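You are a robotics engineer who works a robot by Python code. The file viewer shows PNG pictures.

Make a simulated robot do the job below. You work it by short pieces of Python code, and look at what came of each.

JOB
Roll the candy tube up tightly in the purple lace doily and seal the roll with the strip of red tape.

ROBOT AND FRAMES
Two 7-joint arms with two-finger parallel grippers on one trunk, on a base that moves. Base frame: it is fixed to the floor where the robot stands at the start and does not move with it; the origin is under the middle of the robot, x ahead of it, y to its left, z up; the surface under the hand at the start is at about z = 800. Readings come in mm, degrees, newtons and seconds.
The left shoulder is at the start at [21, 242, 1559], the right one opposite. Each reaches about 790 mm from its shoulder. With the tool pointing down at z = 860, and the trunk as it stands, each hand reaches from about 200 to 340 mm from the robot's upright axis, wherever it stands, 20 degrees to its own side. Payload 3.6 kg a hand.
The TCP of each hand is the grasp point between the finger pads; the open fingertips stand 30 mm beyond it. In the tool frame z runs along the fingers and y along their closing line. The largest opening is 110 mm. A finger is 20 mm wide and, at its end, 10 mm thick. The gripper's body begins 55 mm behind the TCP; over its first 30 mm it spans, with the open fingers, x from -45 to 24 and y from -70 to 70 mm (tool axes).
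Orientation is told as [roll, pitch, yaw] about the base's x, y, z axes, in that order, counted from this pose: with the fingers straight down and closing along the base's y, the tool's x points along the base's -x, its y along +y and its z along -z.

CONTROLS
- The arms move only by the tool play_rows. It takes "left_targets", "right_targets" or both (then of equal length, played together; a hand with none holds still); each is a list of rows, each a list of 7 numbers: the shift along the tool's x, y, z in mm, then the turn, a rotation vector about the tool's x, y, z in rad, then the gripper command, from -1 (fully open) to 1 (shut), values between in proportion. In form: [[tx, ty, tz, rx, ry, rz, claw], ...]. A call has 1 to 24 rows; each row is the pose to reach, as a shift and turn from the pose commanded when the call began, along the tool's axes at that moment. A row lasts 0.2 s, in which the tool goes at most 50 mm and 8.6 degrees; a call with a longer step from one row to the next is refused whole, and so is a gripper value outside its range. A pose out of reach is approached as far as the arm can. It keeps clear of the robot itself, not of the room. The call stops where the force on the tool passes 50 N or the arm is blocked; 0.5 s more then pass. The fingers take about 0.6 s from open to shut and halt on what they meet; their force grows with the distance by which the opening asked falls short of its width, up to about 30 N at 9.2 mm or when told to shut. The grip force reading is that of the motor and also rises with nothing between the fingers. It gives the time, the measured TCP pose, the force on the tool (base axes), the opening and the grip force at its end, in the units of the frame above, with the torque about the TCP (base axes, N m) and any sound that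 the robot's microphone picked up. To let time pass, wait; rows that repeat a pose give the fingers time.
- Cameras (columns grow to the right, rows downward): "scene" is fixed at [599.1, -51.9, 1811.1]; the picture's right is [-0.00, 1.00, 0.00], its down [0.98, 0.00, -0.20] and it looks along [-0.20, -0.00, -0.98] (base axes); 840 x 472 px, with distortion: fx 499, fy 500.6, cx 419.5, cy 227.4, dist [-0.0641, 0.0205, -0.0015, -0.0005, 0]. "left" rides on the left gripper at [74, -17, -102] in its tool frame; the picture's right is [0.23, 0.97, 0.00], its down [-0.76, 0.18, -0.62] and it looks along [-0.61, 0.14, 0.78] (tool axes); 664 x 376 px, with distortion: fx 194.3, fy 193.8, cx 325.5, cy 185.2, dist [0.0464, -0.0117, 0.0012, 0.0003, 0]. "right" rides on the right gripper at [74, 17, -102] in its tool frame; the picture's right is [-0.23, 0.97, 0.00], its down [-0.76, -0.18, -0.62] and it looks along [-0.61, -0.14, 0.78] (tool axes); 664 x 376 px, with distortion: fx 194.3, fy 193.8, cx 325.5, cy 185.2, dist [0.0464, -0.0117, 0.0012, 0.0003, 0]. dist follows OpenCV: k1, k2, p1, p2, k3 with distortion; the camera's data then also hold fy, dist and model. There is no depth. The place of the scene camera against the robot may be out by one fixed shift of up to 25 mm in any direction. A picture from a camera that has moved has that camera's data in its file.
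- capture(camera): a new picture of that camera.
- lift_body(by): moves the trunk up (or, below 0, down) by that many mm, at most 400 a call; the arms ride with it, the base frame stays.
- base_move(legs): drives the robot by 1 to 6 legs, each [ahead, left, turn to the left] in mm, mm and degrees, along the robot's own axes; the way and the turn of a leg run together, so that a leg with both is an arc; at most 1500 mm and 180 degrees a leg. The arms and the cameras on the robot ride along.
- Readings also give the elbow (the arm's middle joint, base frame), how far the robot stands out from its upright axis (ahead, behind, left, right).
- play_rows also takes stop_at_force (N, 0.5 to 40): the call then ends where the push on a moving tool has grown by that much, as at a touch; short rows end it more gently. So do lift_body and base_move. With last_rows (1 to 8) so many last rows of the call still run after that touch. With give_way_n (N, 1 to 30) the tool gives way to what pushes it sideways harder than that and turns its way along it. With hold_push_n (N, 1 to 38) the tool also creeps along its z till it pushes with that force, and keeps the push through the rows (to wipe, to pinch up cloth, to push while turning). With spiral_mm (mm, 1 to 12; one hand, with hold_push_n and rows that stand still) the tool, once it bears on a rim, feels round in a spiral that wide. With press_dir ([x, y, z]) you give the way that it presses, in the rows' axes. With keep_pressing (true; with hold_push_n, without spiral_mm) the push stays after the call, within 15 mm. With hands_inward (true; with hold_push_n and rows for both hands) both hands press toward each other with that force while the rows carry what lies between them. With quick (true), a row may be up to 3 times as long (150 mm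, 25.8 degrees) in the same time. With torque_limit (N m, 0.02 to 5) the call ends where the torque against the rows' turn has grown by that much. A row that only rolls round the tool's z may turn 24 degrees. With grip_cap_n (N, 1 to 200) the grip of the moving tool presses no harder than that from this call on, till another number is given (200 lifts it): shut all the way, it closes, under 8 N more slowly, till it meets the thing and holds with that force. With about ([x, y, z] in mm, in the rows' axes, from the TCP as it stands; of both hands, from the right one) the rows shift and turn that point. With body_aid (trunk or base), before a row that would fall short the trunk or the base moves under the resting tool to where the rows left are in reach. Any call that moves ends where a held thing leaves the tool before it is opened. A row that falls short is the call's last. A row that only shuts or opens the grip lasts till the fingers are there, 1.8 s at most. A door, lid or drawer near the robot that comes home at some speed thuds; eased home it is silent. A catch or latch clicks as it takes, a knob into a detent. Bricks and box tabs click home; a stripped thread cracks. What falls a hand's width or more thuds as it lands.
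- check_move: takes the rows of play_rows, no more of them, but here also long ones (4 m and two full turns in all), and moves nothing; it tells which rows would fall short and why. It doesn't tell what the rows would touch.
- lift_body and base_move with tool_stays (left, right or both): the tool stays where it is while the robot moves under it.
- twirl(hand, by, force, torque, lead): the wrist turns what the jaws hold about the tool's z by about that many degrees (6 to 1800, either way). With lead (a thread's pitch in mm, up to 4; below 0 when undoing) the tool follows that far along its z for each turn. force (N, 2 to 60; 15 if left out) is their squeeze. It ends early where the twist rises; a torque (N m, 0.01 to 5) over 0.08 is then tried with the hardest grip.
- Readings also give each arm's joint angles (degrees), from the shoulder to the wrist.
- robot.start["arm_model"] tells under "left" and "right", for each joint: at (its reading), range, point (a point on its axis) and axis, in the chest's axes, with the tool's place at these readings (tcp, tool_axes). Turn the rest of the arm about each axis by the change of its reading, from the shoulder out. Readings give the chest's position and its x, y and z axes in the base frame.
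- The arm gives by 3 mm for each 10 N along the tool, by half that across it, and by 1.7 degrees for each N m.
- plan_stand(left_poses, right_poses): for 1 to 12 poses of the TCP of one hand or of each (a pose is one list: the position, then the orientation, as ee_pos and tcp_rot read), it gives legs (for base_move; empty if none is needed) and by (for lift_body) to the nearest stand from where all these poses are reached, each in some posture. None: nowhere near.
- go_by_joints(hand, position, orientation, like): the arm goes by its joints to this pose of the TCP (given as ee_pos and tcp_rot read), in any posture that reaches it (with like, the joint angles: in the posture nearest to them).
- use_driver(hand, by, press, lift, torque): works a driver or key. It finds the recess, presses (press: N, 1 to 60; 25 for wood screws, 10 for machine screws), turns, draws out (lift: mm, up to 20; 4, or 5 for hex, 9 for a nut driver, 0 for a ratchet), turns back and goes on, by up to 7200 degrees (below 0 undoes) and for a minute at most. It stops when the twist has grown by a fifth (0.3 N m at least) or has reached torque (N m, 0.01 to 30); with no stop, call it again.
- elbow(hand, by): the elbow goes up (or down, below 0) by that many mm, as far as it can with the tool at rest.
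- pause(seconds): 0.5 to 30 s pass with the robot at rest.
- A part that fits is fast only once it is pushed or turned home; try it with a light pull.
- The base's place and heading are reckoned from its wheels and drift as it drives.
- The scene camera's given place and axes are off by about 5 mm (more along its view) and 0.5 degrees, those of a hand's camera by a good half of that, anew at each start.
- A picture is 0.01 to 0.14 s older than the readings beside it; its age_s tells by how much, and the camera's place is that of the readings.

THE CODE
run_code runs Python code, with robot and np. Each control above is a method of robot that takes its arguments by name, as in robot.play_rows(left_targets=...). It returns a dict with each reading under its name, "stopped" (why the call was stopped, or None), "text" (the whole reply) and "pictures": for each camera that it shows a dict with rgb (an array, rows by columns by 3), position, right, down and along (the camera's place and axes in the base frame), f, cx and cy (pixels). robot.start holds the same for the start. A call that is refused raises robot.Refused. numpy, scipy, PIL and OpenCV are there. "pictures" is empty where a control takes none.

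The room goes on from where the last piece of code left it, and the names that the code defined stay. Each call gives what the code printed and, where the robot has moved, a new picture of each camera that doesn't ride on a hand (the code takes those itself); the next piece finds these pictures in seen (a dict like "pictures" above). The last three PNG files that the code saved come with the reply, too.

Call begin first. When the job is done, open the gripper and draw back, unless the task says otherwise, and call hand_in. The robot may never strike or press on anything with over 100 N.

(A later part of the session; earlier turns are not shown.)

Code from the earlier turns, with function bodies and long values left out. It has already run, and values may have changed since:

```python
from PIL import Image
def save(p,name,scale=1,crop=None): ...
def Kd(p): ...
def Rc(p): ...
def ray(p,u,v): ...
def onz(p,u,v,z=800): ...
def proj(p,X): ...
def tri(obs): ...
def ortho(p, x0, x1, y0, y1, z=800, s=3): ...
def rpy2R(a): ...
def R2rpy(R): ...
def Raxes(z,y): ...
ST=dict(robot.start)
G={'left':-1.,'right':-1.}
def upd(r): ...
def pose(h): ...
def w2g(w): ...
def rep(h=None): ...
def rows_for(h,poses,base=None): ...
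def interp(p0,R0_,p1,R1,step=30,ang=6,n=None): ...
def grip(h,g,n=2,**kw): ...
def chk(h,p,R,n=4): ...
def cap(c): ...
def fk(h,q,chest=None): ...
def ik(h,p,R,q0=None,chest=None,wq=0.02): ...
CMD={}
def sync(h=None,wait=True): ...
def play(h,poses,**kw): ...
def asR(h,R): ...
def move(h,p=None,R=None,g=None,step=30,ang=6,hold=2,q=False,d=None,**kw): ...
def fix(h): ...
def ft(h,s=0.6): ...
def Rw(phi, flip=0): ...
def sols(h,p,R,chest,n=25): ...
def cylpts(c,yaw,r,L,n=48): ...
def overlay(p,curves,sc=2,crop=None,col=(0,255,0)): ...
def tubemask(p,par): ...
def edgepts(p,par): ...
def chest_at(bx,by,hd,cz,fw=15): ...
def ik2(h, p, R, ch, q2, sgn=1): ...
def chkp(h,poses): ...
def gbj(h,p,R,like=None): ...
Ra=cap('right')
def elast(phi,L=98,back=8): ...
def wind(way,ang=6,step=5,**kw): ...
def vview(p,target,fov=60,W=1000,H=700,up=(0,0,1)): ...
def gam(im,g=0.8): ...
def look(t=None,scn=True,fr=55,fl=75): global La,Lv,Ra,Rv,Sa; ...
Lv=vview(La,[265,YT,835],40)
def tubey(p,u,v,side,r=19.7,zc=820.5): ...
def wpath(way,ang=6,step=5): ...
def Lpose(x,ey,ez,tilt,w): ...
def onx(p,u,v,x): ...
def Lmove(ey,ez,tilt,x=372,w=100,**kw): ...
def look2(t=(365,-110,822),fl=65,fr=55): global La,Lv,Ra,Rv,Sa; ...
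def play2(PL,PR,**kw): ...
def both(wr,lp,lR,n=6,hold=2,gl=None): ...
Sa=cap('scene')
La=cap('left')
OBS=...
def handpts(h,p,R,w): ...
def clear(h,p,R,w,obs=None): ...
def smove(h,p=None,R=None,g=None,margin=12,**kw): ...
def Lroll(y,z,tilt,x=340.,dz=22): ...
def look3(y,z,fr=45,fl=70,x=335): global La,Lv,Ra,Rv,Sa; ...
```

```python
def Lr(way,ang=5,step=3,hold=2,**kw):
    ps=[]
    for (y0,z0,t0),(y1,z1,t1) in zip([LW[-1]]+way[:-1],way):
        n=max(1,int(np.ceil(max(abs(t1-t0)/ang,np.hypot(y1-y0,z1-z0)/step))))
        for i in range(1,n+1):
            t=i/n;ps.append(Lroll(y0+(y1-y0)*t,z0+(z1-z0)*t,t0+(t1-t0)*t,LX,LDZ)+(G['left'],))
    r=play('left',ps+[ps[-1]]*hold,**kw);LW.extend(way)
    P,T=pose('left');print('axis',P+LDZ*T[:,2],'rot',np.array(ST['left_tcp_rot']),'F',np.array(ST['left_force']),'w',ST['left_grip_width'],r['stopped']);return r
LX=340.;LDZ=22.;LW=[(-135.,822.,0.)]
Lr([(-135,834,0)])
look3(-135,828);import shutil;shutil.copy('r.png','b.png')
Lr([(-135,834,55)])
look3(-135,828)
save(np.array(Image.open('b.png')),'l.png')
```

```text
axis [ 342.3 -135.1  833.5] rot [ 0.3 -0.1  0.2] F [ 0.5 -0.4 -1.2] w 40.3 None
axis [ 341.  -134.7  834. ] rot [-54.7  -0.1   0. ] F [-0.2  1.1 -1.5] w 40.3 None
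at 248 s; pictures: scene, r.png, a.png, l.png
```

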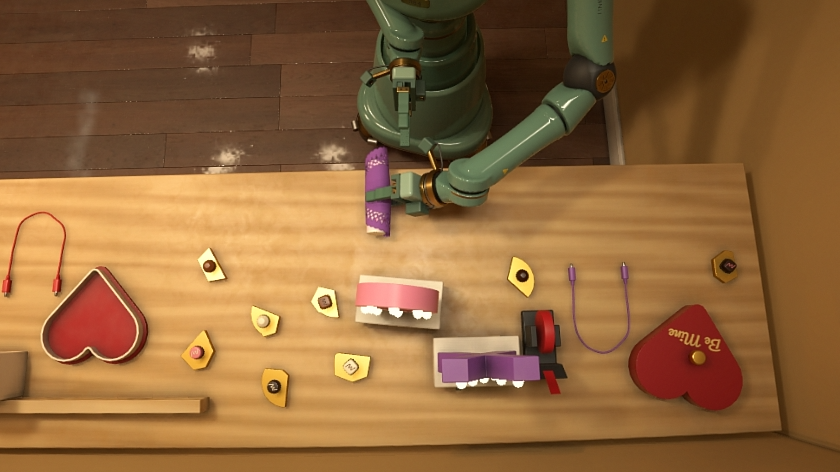

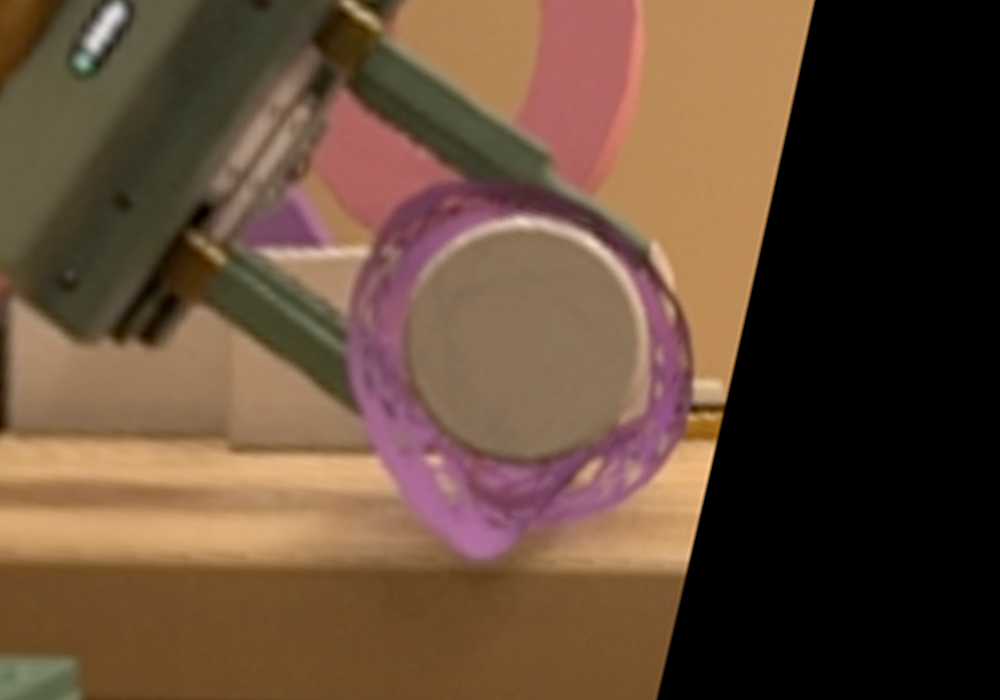

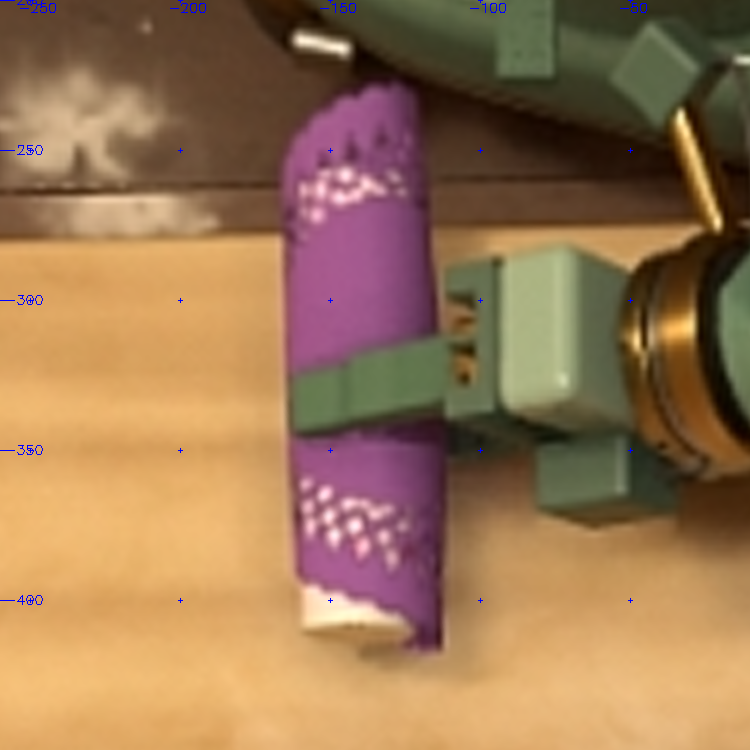

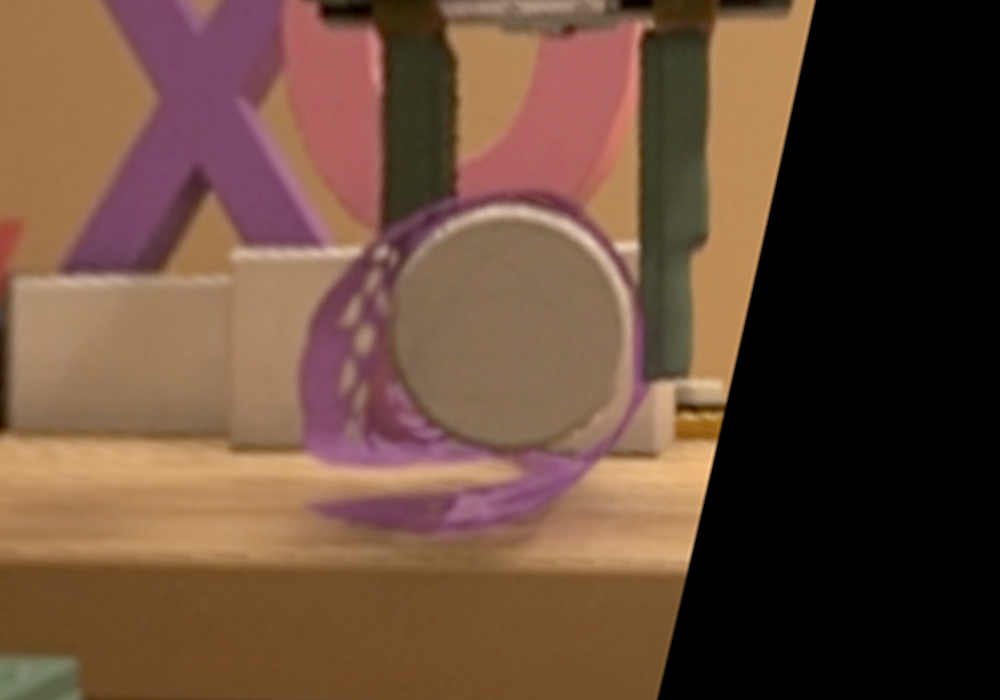

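```python
Lr([(-135,845,55)])
p,R=Lroll(-135,845,62,372.);smove('left',p,R,step=6,hold=2,q=True);LX=372.;LW=[(-135.,845.,62.)]
def zmin(t,m=2.0):
    t=np.radians(abs(t));return 800+max(21.2,30.4*np.sin(t)+8*np.cos(t)+m)
print([round(zmin(t),1) for t in (62,55,45,35,25,20)])
Lr([(-135,zmin(62),62)],step=2)
look3(-135,826,x=367);shutil.copy('r.png','b.png')
Lr([(-134,zmin(52),52),(-133,zmin(42),42),(-133,zmin(32),32),(-133,zmin(24,1.5),24)],ang=3)
look3(-133,824,x=367)
save(np.array(Image.open('b.png')),'l.png')
```

```text
axis [ 341.5 -134.9  845. ] rot [-54.7  -0.1   0. ] F [ 0.4  0.7 -2.1] w 40.3 None
[np.float64(832.6), np.float64(831.5), np.float64(829.2), np.float64(826.0), np.float64(822.1), 821.2]
axis [ 371.9 -134.1  831.9] rot [-61.8  -0.1  -0.1] F [ 0.1 -0.3 -2.1] w 40.3 None
axis [ 373.7 -133.2  822.6] rot [-24.   -0.1   0. ] F [-1.3 -1.4  3.7] w 40.3 None
at 256 s; pictures: scene, r.png, a.png, l.png
```

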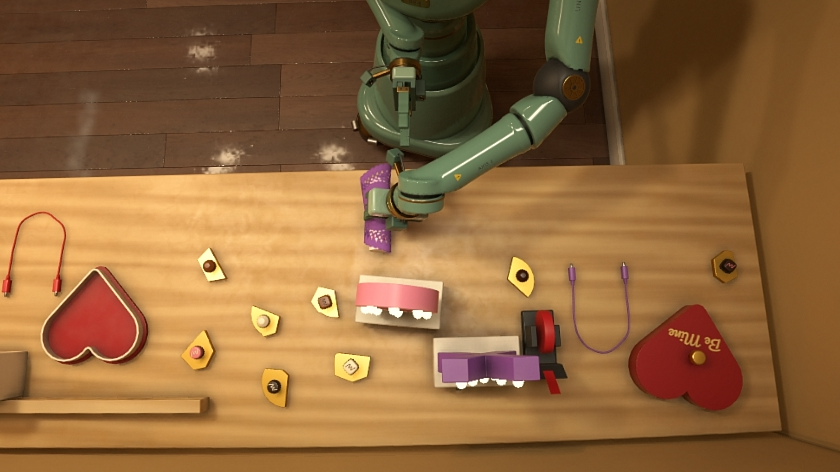

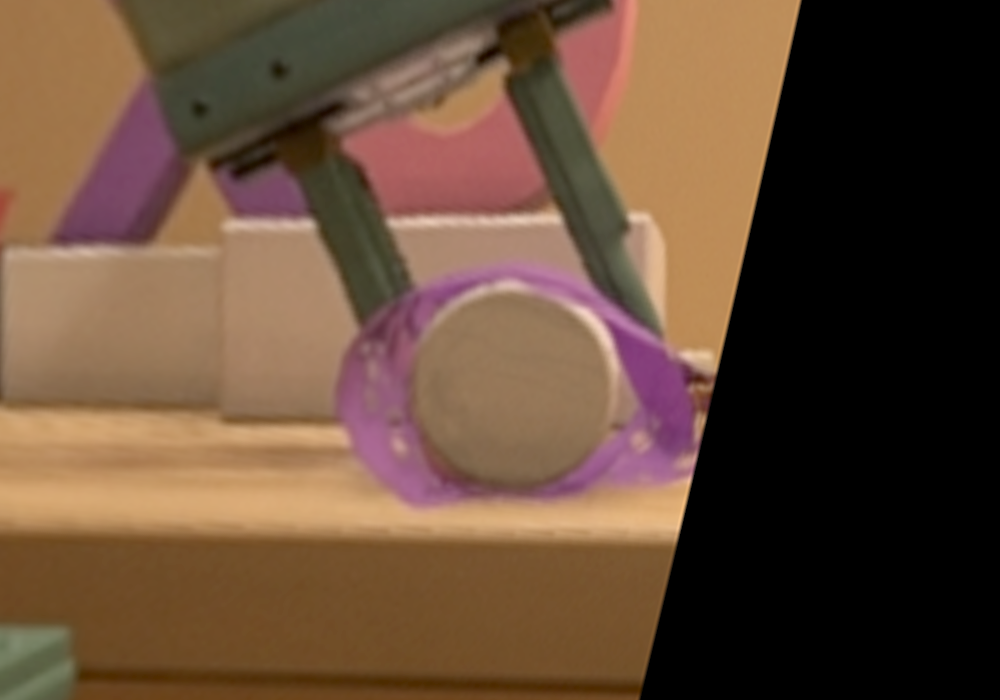

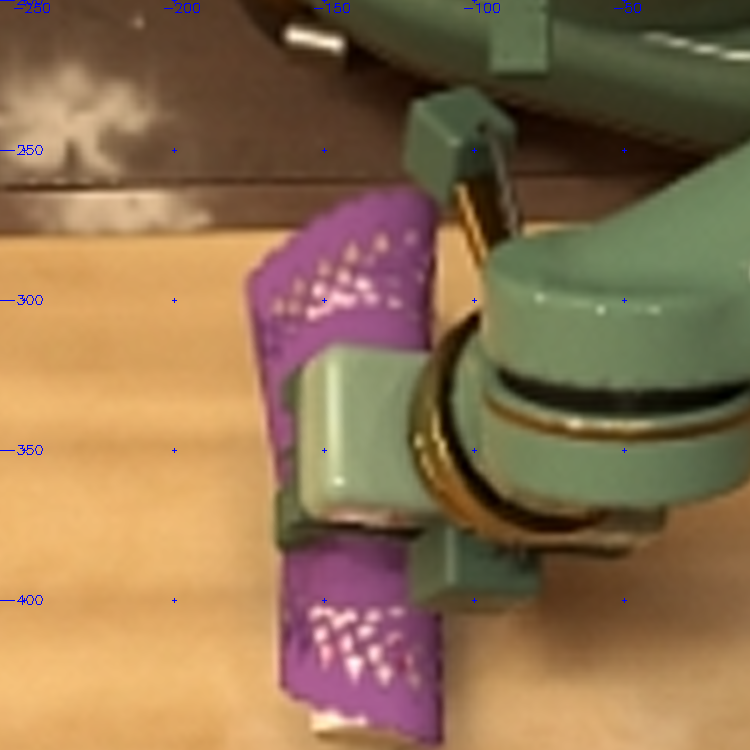

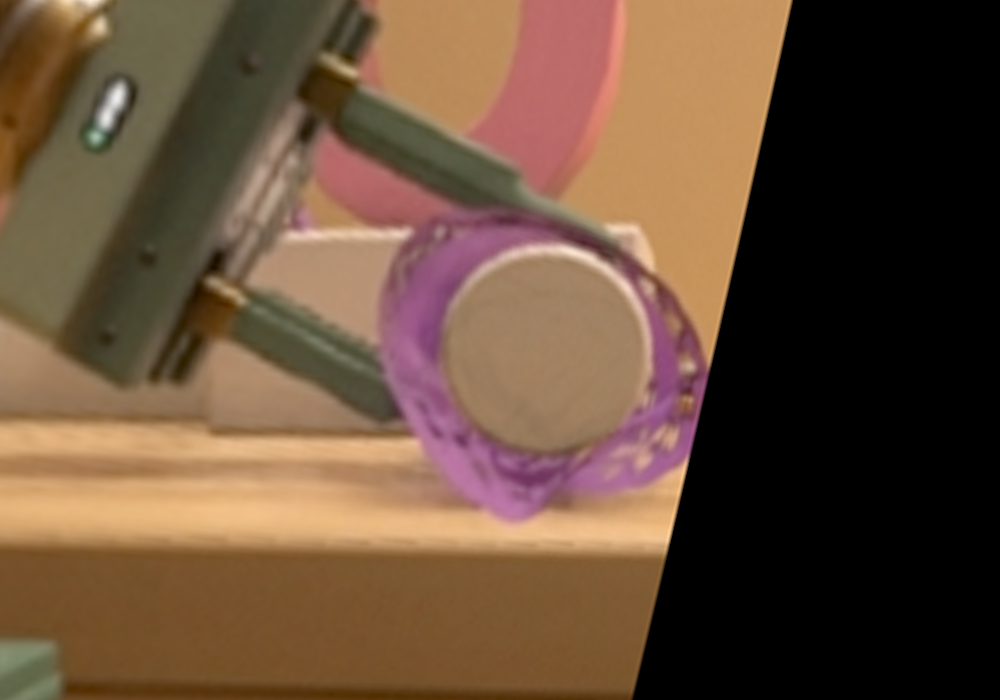

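```python
move('right',[205,-108,838],Rw(178),hold=3)
look3(-135,824,x=367);shutil.copy('r.png','b.png')
Lr([(-148,822.0,24)],step=1.5)
look3(-146,824,x=367)
save(np.array(Image.open('b.png')),'l.png')
```

```text
right p [ 204.9 -109.1  840. ] r [-90.2  -1.9  89.9] F [0.8 0.3 0. ] w 89.5 gf 0.0 q [  -8.   -2.  -39.   93.   55.   29. -167.] stop: None
axis [ 372.9 -146.8  822.8] rot [-23.9  -0.1  -0.1] F [0.8 1.  2. ] w 40.3 None
at 260 s; pictures: scene, r.png, a.png, l.png
```

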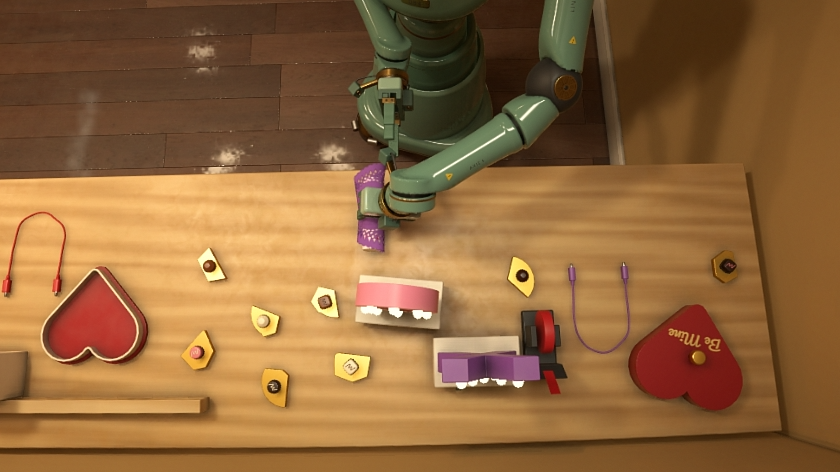

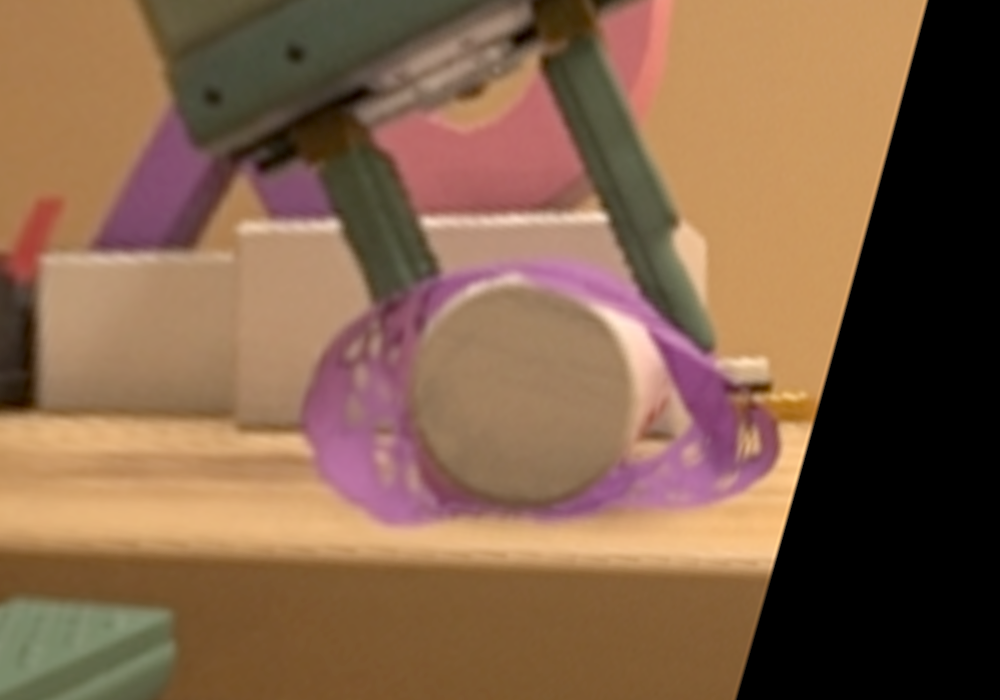

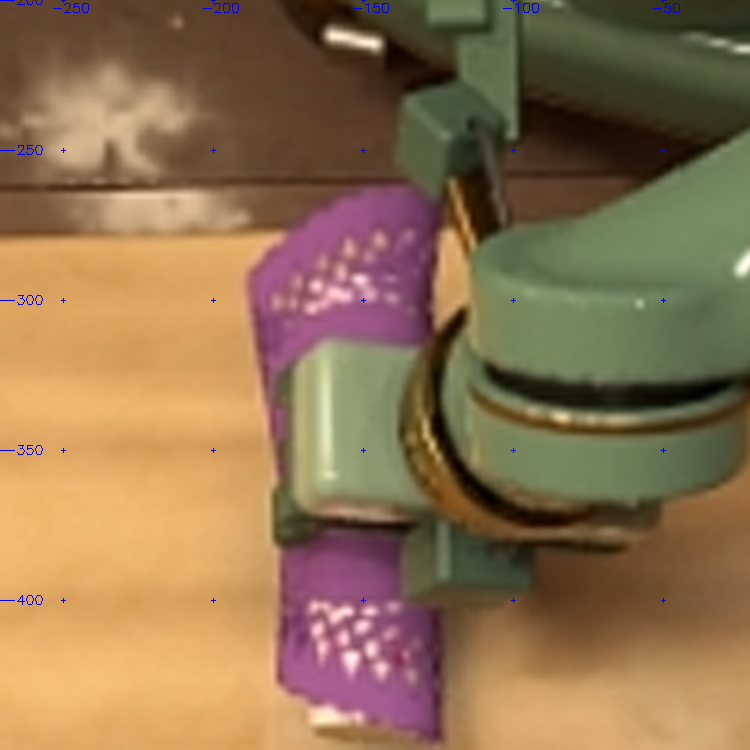

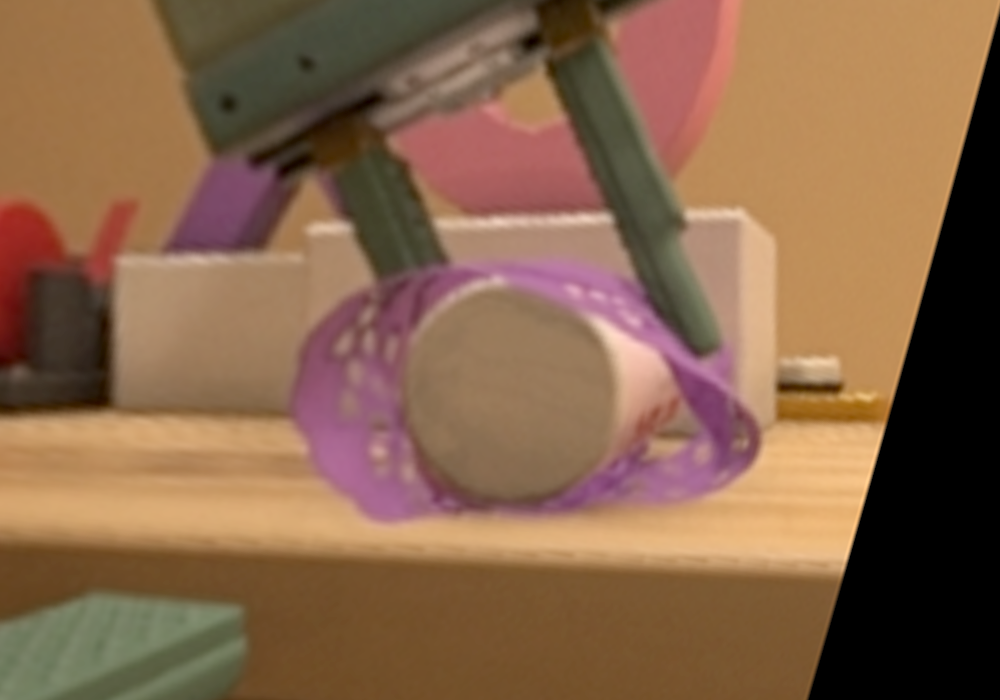

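```python
Lr([(-140,836,20)])
Lr([(-110,842,0)],step=4)
p,R=Lroll(-100,842,0,340.);move('right',[180,-65,850],Rw(172),hold=1,q=True);smove('left',p,R,step=6,hold=2);LX=340.;LW=[(-100.,842.,0.)]
look3(-100,836)
for t in (-20,-35):
    chkp('left',[Lroll(-100,835,t,340.),Lroll(-100,823,t,340.)])
```

```text
axis [ 373.3 -140.4  835.3] rot [-20.    0.   -0.1] F [ 0.4 -0.4 -0.9] w 40.3 None
axis [ 371.9 -111.2  841.6] rot [0.3 0.1 0. ] F [-0.4  0.9 -0.4] w 40.3 None
left p [ 340.2 -100.6  862.5] r [0.3 0.1 0. ] F [-1.1 -0.1 -2.2] w 40.3 gf 12.1 q [  74.   12.  -84.   69.  100. -100.  102.] stop: None
every row is in reach
left hand would fall short: row 1, 2 (row 1: joint 2 at its end (1 is at the shoulder); short by 4.0 mm and 6.0 degrees; the last pose is in reach with the trunk moved by -150.0 mm; with body_aid the robot looks for a place from which the rows are in reach)
at 266 s; pictures: scene, r.png, l.png, a.png
```

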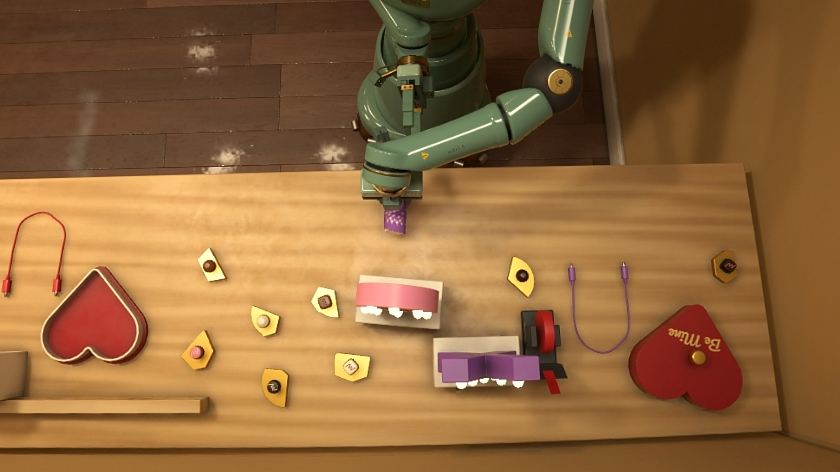

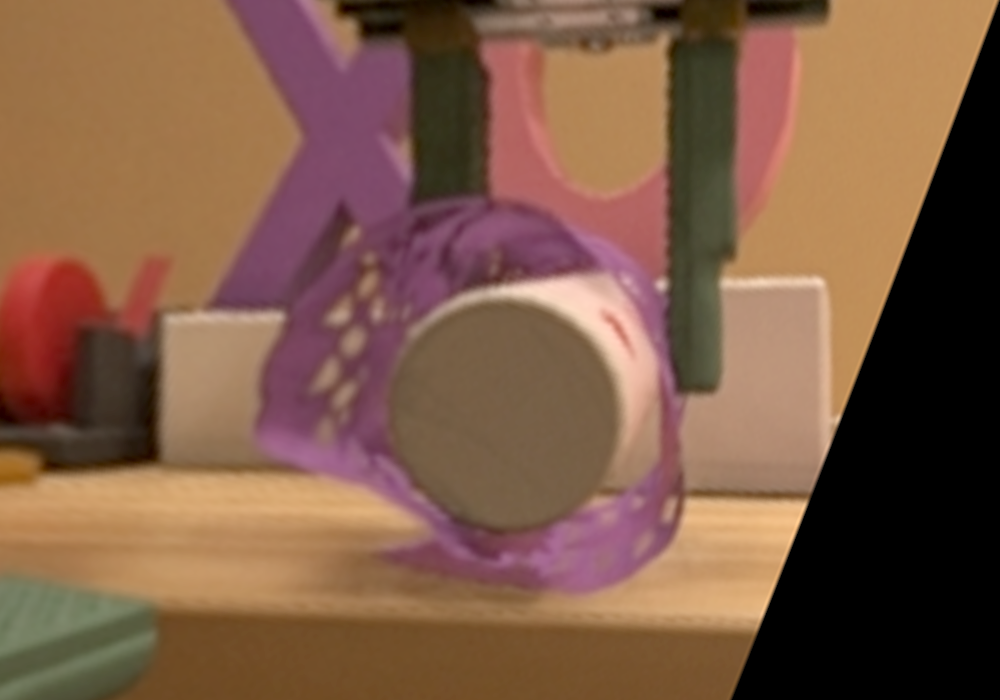

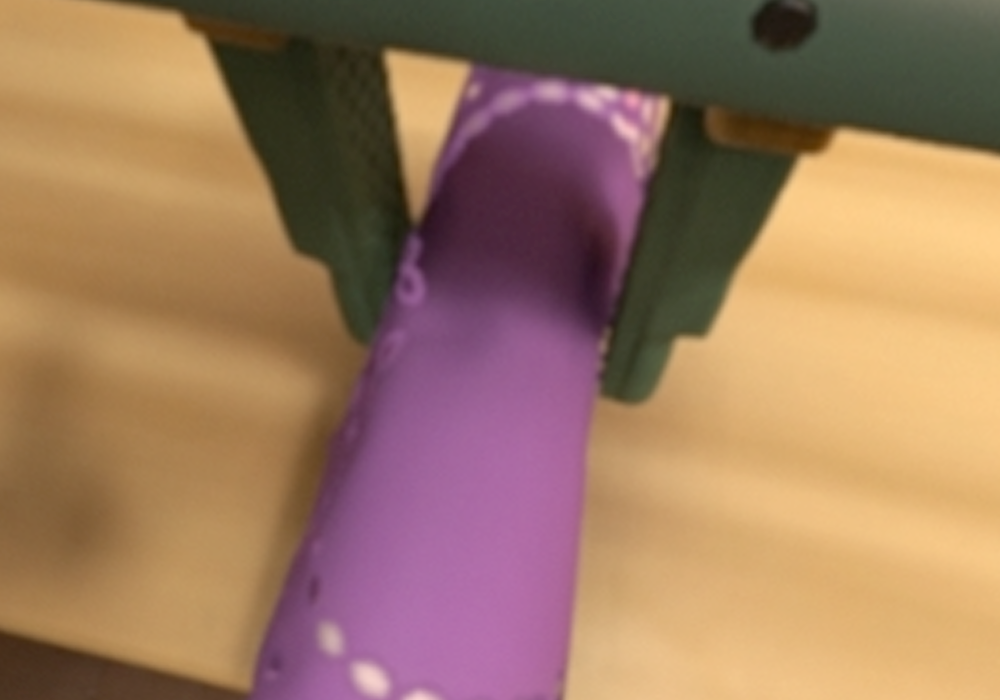

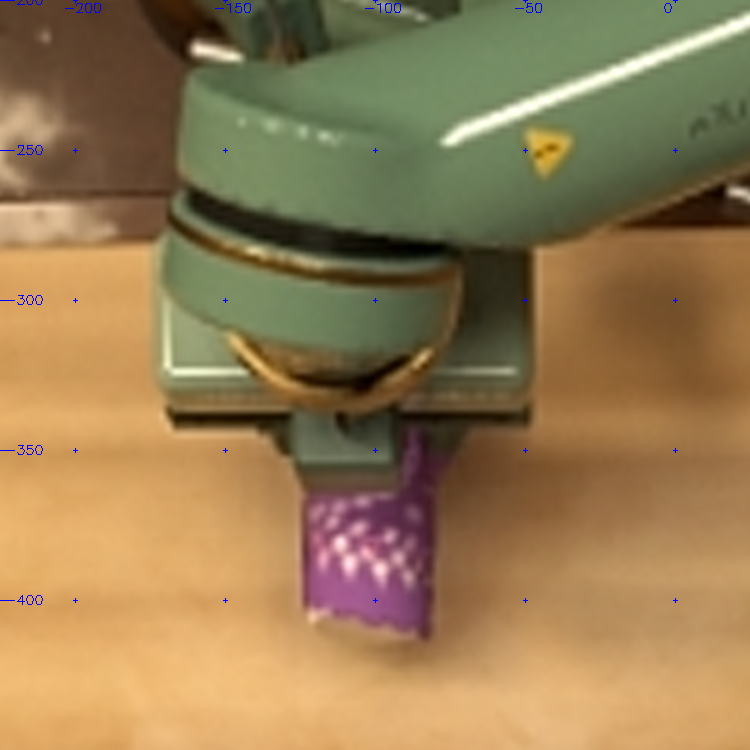

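```python
print(Ra['position'],pose('left')[0])
for x in (258,263,268): print(x,onx(Rv,505,413,x),np.linalg.norm(onx(Rv,389,413,x)-onx(Rv,621,413,x)))
A,B=cylpts([336,-100.5,840.6],0,19.5,146)
save(overlay(Rv,[A,B],1),'b.png')
move('right',[180,-100,850],Rw(0),ang=20,hold=3)
Ra=cap('right');Rv=vview(Ra,[300,-100,838],45);save(gam(overlay(Rv,[A,B],1),0.7),'r.png')
```

```text
[  80.7 -134.6  826. ] [ 340.2 -100.6  862.5]
258 [ 258.  -101.1  826.5] 35.25300206713915
263 [ 263.  -100.2  826.5] 36.24716456198233
268 [268.  -99.3 826.5] 37.241327056825526
Traceback (most recent call last):
  File "code58", line 5, in <module>
    move('right',[180,-100,850],Rw(0),ang=20,hold=3)
    ~~~~^^^^^^^^^^^^^^^^^^^^^^^^^^^^^^^^^^^^^^^^^^^^
  File "code10", line 24, in move
    r=play(h,ps,**kw)
  File "code10", line 9, in play
    r=upd(robot.play_rows(**{h+'_targets':rows_for(h,ch,CMD[h])},**kw))
          ~~~~~~~~~~~~~~~^^^^^^^^^^^^^^^^^^^^^^^^^^^^^^^^^^^^^^^^^^^^^
Refused: row 1 steps farther than a row can; nothing moved
at 266 s; pictures: scene, b.png
```

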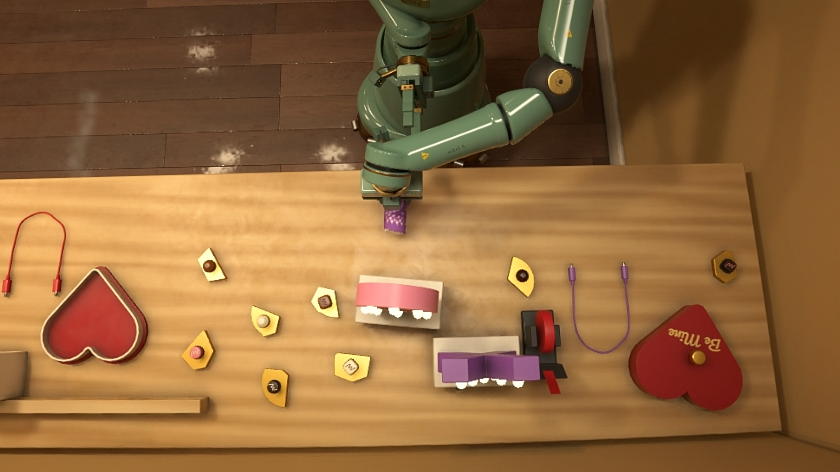

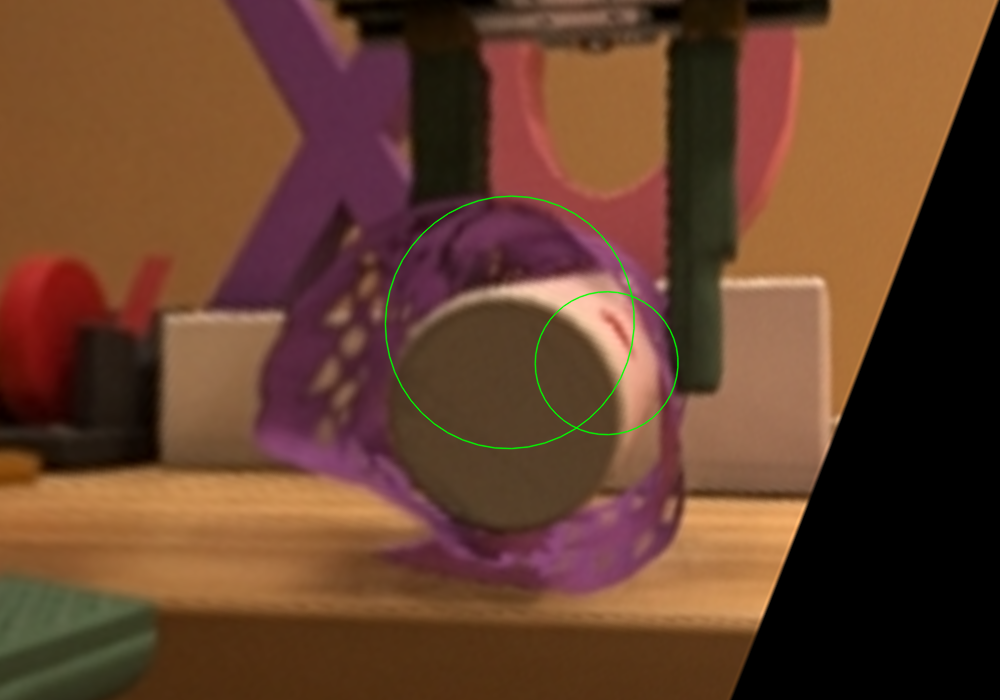

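```python
Rv1=Rv
def spin(f0,f1,p,g=None,hold=3,n=None):
    p0=CMD['right'][0];p=np.array(p,float);g=G['right'] if g is None else g
    n=n or max(1,int(np.ceil(abs(f1-f0)/8)),int(np.ceil(np.linalg.norm(p-p0)/25)))
    ps=[(p0+(p-p0)*i/n,Rw(f0+(f1-f0)*i/n),g) for i in range(1,n+1)]
    r=play('right',ps+[ps[-1]]*hold);rep('right');return r
spin(172,-30,[185,-100,830],g=w2g(60))
Ra=cap('right');Rv=vview(Ra,[262,-95,833],45);save(gam(Rv['rgb'],0.7),'r.png');print(Ra['position'])
save(gam(Rv1['rgb'],0.7),'b.png')
```

```text
right p [185.5 -98.8 830.8] r [ 90.3  30.  -90.1] F [-0.2  0.7  0. ] w 59.7 gf 0.0 q [ 12.  14. -72.  92.  75.  66.  24.] stop: None
[ 82.6 -42.8 882.9]
at 273 s; pictures: scene, r.png, b.png
```

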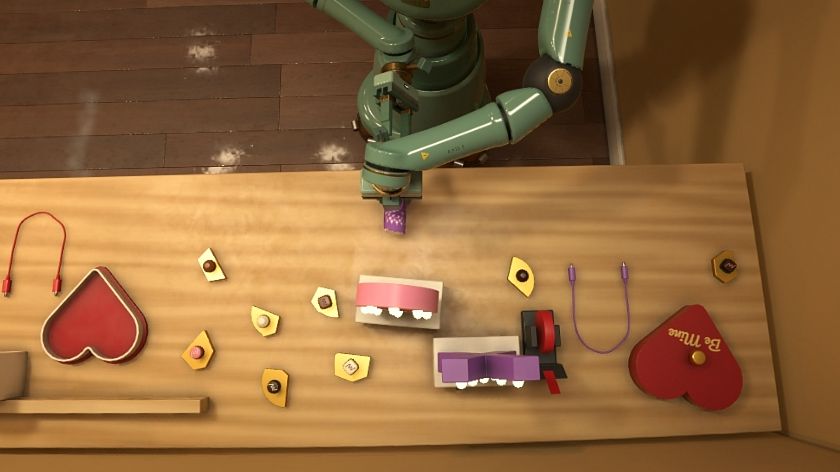

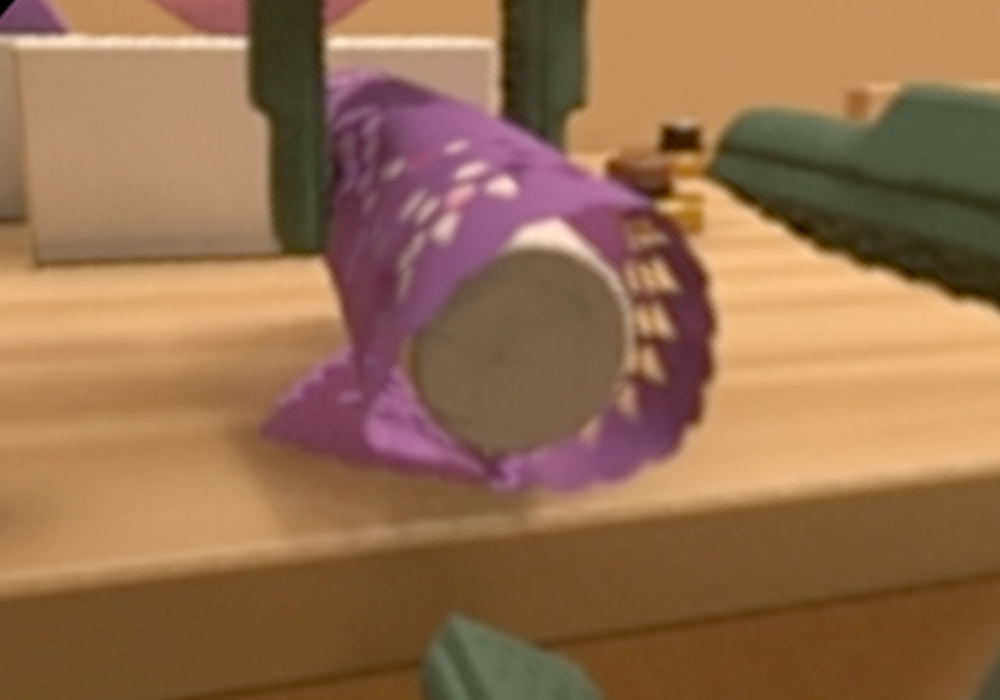

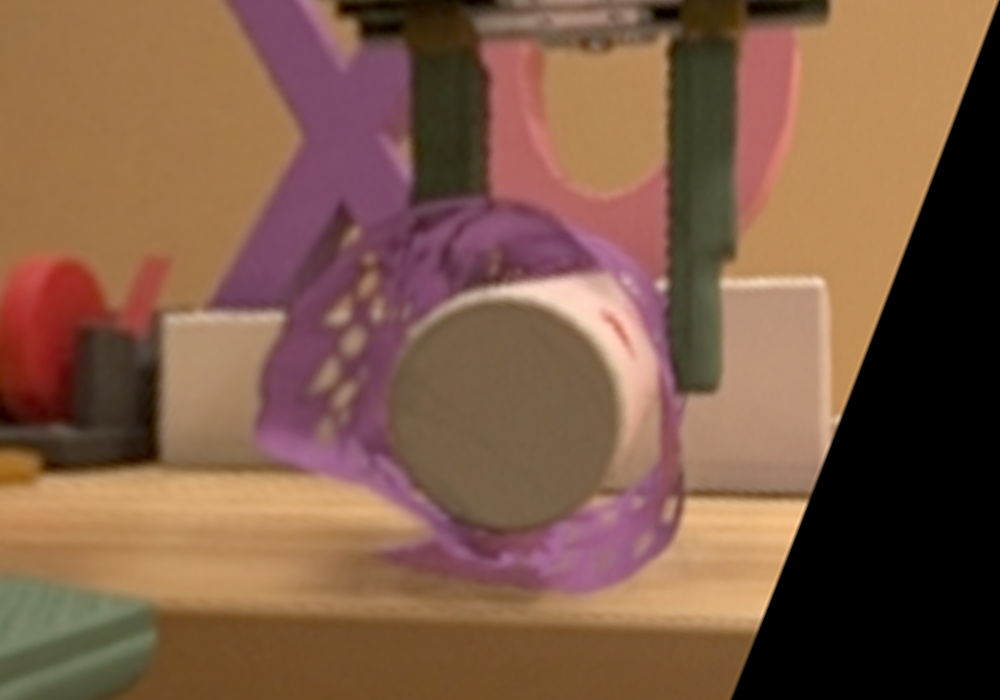

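```python
print('tube end',tri([(Rv1,505,413),(Rv,519,350)]),'single',onx(Rv,519,350,267))
print('apex',tri([(Rv1,259,440),(Rv,369,438)]))
print('edge low',tri([(Rv1,445,538),(Rv,495,472)]))
print('tail tip',tri([(Rv1,382,555),(Rv,262,432)]))
print('top',tri([(Rv1,470,198),(Rv,600,205)]))
# near edge curve of view 1 laid on planes
for u,v in [(259,440),(300,470),(350,487),(400,510),(445,538)]:
    print([ (x,onx(Rv1,u,v,x)[1:].round(1),proj(Rv,onx(Rv1,u,v,x))[0].round()) for x in (240,250,260)])
```

```text
tube end (array([270.7, -99.9, 828.4]), [2.2, 2.2]) single [267.  -99.7 831.4]
apex (array([243.9, -69.3, 824.5]), [2.2, 2.2])
edge low (array([261.2, -92.7, 809.9]), [2.9, 2.9])
tail tip (array([331.5, -61.5, 797.9]), [1.8, 1.8])
top (array([ 238. , -101.2,  857.3]), [2.3, 2.3])
[(240, array([-69.6, 822.7]), array([370., 473.])), (250, array([-65.6, 822.5]), array([330., 454.])), (260, array([-61.5, 822.3]), array([294., 437.]))]
[(240, array([-75.7, 818.6]), array([413., 496.])), (250, array([-72. , 818.1]), array([374., 478.])), (260, array([-68.3, 817.6]), array([339., 461.]))]
[(240, array([-82.9, 816.3]), array([462., 506.])), (250, array([-79.7, 815.7]), array([425., 488.])), (260, array([-76.4, 815.1]), array([391., 471.]))]
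[(240, array([-90. , 813.3]), array([509., 520.])), (250, array([-87.2, 812.5]), array([473., 502.])), (260, array([-84.4, 811.7]), array([440., 486.]))]
[(240, array([-96.3, 809.6]), array([550., 538.])), (250, array([-93.9, 808.6]), array([515., 521.])), (260, array([-91.5, 807.6]), array([483., 505.]))]
at 273 s; pictures: none, as the robot has not moved
```

```python
OFF=360;XW=233.
move('right',[205,-81,816.5],Rw(-33),g=w2g(12),step=10,hold=4)
fix('right')
Ra=cap('right');Rv=vview(Ra,[255,-85,820],45);save(gam(Rv['rgb'],0.7),'b.png')
move('right',[XW,-81,816.5],step=3,hold=3)
Ra=cap('right');Rv=vview(Ra,[255,-85,820],45);save(gam(Rv['rgb'],0.7),'r.png')
```

```text
right p [206.1 -83.  816.1] r [ 90.5  33.1 -89.7] F [ 0.2  0.5 -0.7] w 12.2 gf 0.0 q [ 15.   9. -73.  83.  73.  66.  31.] stop: None
right p [204.  -78.9 819. ] r [ 89.9  33.  -90. ] F [0.2 0.1 0. ] w 12.2 gf 0.0 q [ 15.   9. -72.  84.  74.  66.  30.] stop: None
right p [232.  -79.4 817.5] r [ 89.9  33.  -90. ] F [0.  0.  0.1] w 12.2 gf 0.1 q [ 18.   7. -72.  80.  77.  65.  31.] stop: None
at 279 s; pictures: scene, b.png, r.png
```

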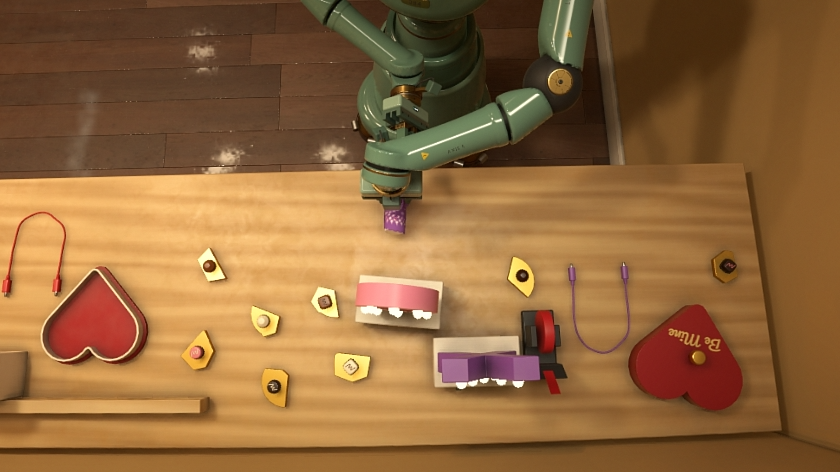

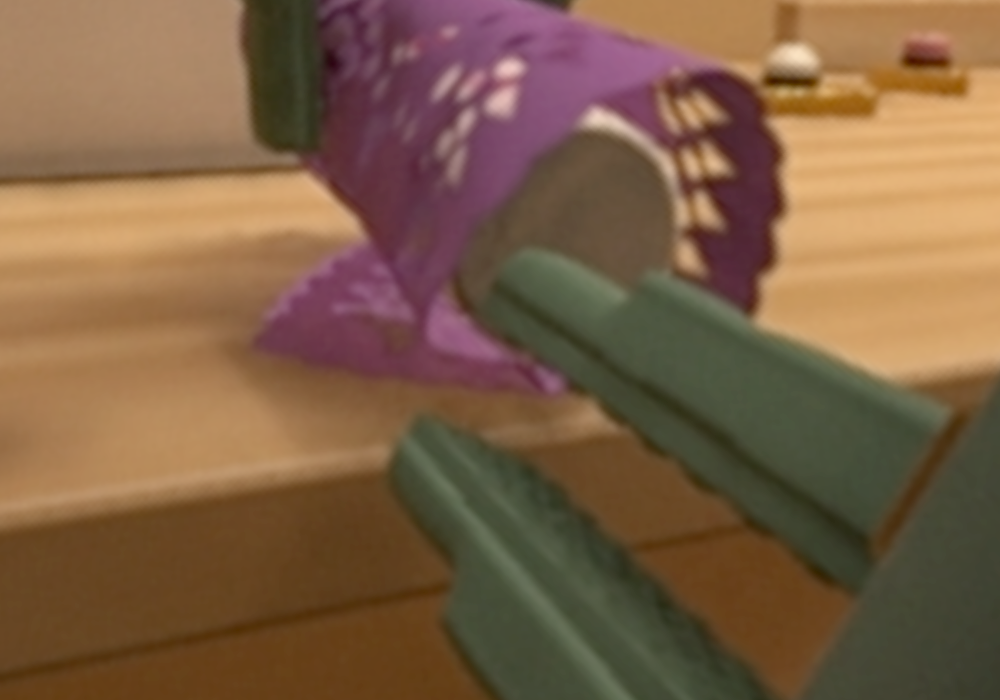

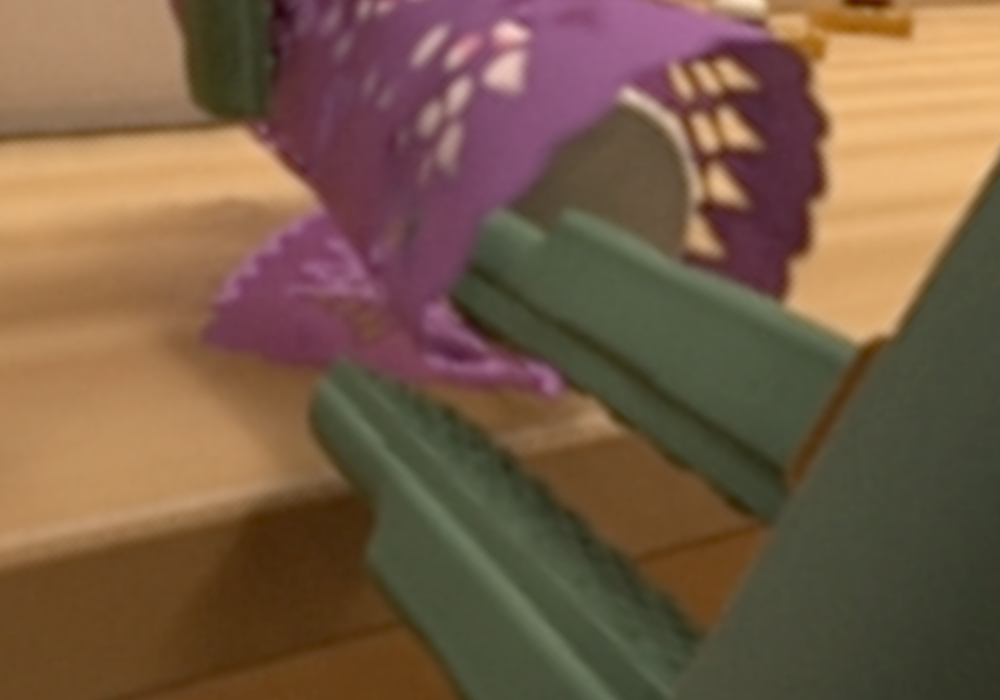

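```python
grip('right',1,n=4)
WP=[(327,-81,816.5)]
def lookR(t,fr=45,name='r.png'):
    global Ra,Rv
    Ra=cap('right');Rv=vview(Ra,t,fr);save(gam(Rv['rgb'],0.7),name)
lookR([255,-90,828],name='b.png')
wind([(335,-87,821.5)],step=1.5,ang=3)
ft('right',1);ft('left')
lookR([255,-90,830])
```

```text
right p [233.1 -79.  817.7] r [ 89.9  33.  -90. ] F [ 0.6 -0.3  0. ] w 1.6 gf 29.7 q [ 19.   7. -72.  80.  77.  64.  31.] stop: None
right p [231.9 -84.7 823.5] r [ 89.8  25.2 -89.9] F [-2.4  1.8 -0.4] w 1.6 gf 29.4 q [ 18.   8. -71.  82.  78.  63.  22.] stop: None
right p [232.  -84.8 823.5] r [ 89.8  25.2 -89.9] F [-2.5  0.9 -1. ] T [0.03, 0.0, -0.01] w 1.6
left p [ 341.2 -100.5  862.8] r [0.1 0.1 0.1] F [ 2.1 -0.3 -0.3] T [-0.01, -0.09, 0.03] w 40.7
at 283 s; pictures: scene, b.png, r.png
```

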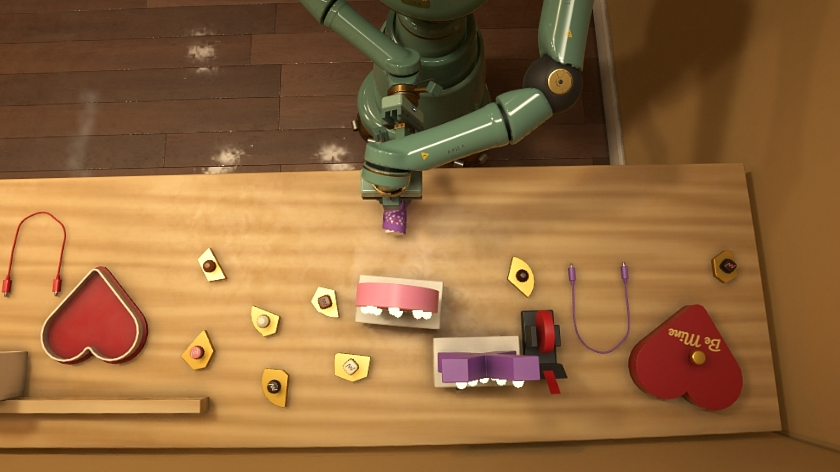

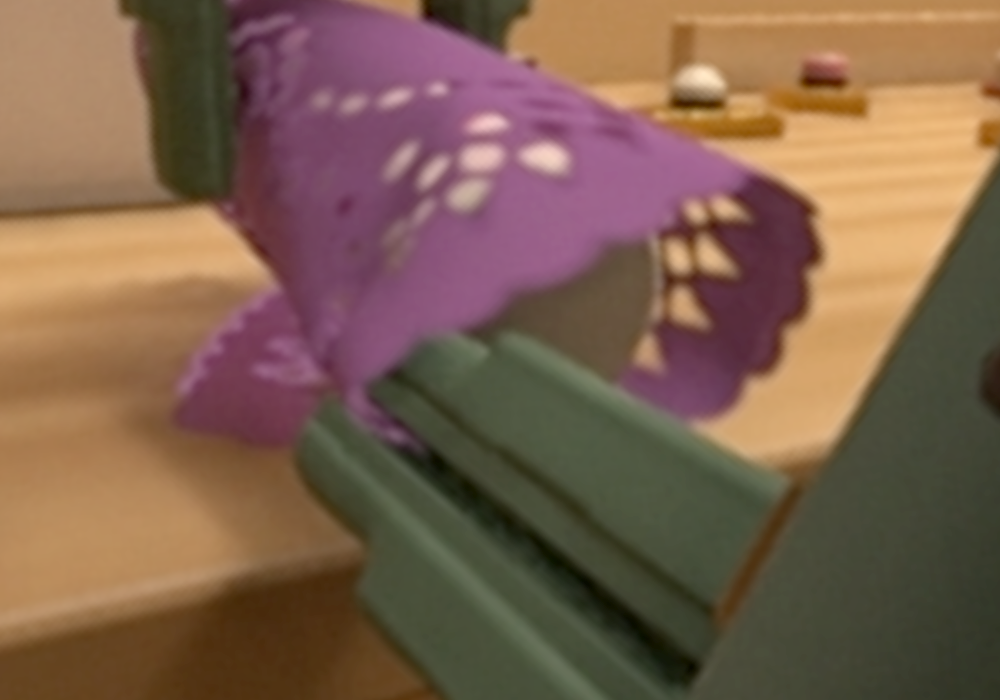

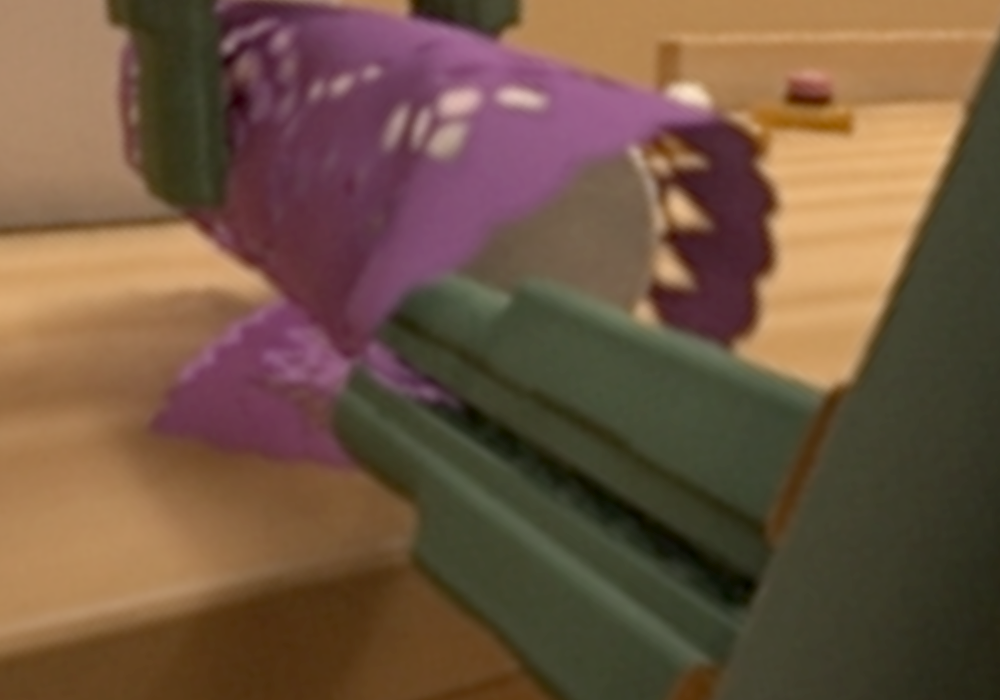

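```python
for xw,w in [(231,(338,-89,821.5)),(230.5,(344,-93,820.5)),(230.5,(349,-96,820))]:
    XW=xw;wind([w],step=1.5,ang=3);F,_=ft('right',1.2);
    if np.linalg.norm(F)>4: break
ft('left')
look3(-100,838,fr=50)
```

```text
right p [231.5 -87.6 824.6] r [ 89.6  22.  -90. ] F [-0.4  0.5 -0.4] w 1.6 gf 30.6 q [ 18.   8. -71.  83.  78.  62.  19.] stop: None
right p [231.5 -87.4 824.6] r [ 89.6  21.9 -90. ] F [ 0.6 -0.2  1.1] T [0.03, 0.01, 0.06] w 1.6
right p [231.  -90.5 821.6] r [ 89.7  16.  -89.9] F [1.3 0.7 1.3] w 1.6 gf 29.6 q [ 17.   9. -70.  83.  78.  62.  14.] stop: None
right p [231.  -90.5 821.6] r [ 89.7  16.  -89.9] F [1.8 1.1 0.3] T [0.03, -0.05, 0.07] w 1.6
right p [231.1 -92.9 820.9] r [ 89.7  11.1 -89.8] F [1.7 1.3 0.7] w 1.6 gf 30.0 q [ 17.   9. -70.  83.  77.  61.   9.] stop: None
right p [231.1 -92.9 820.9] r [ 89.7  11.1 -89.8] F [2.3 0.7 1.2] T [0.05, -0.01, 0.09] w 1.6
left p [ 340.2 -100.2  863.3] r [0.1 0.2 0.2] F [-2.2 -0.5 -1.7] T [-0.09, 0.02, 0.06] w 40.3
at 291 s; pictures: scene, r.png, l.png, a.png
```

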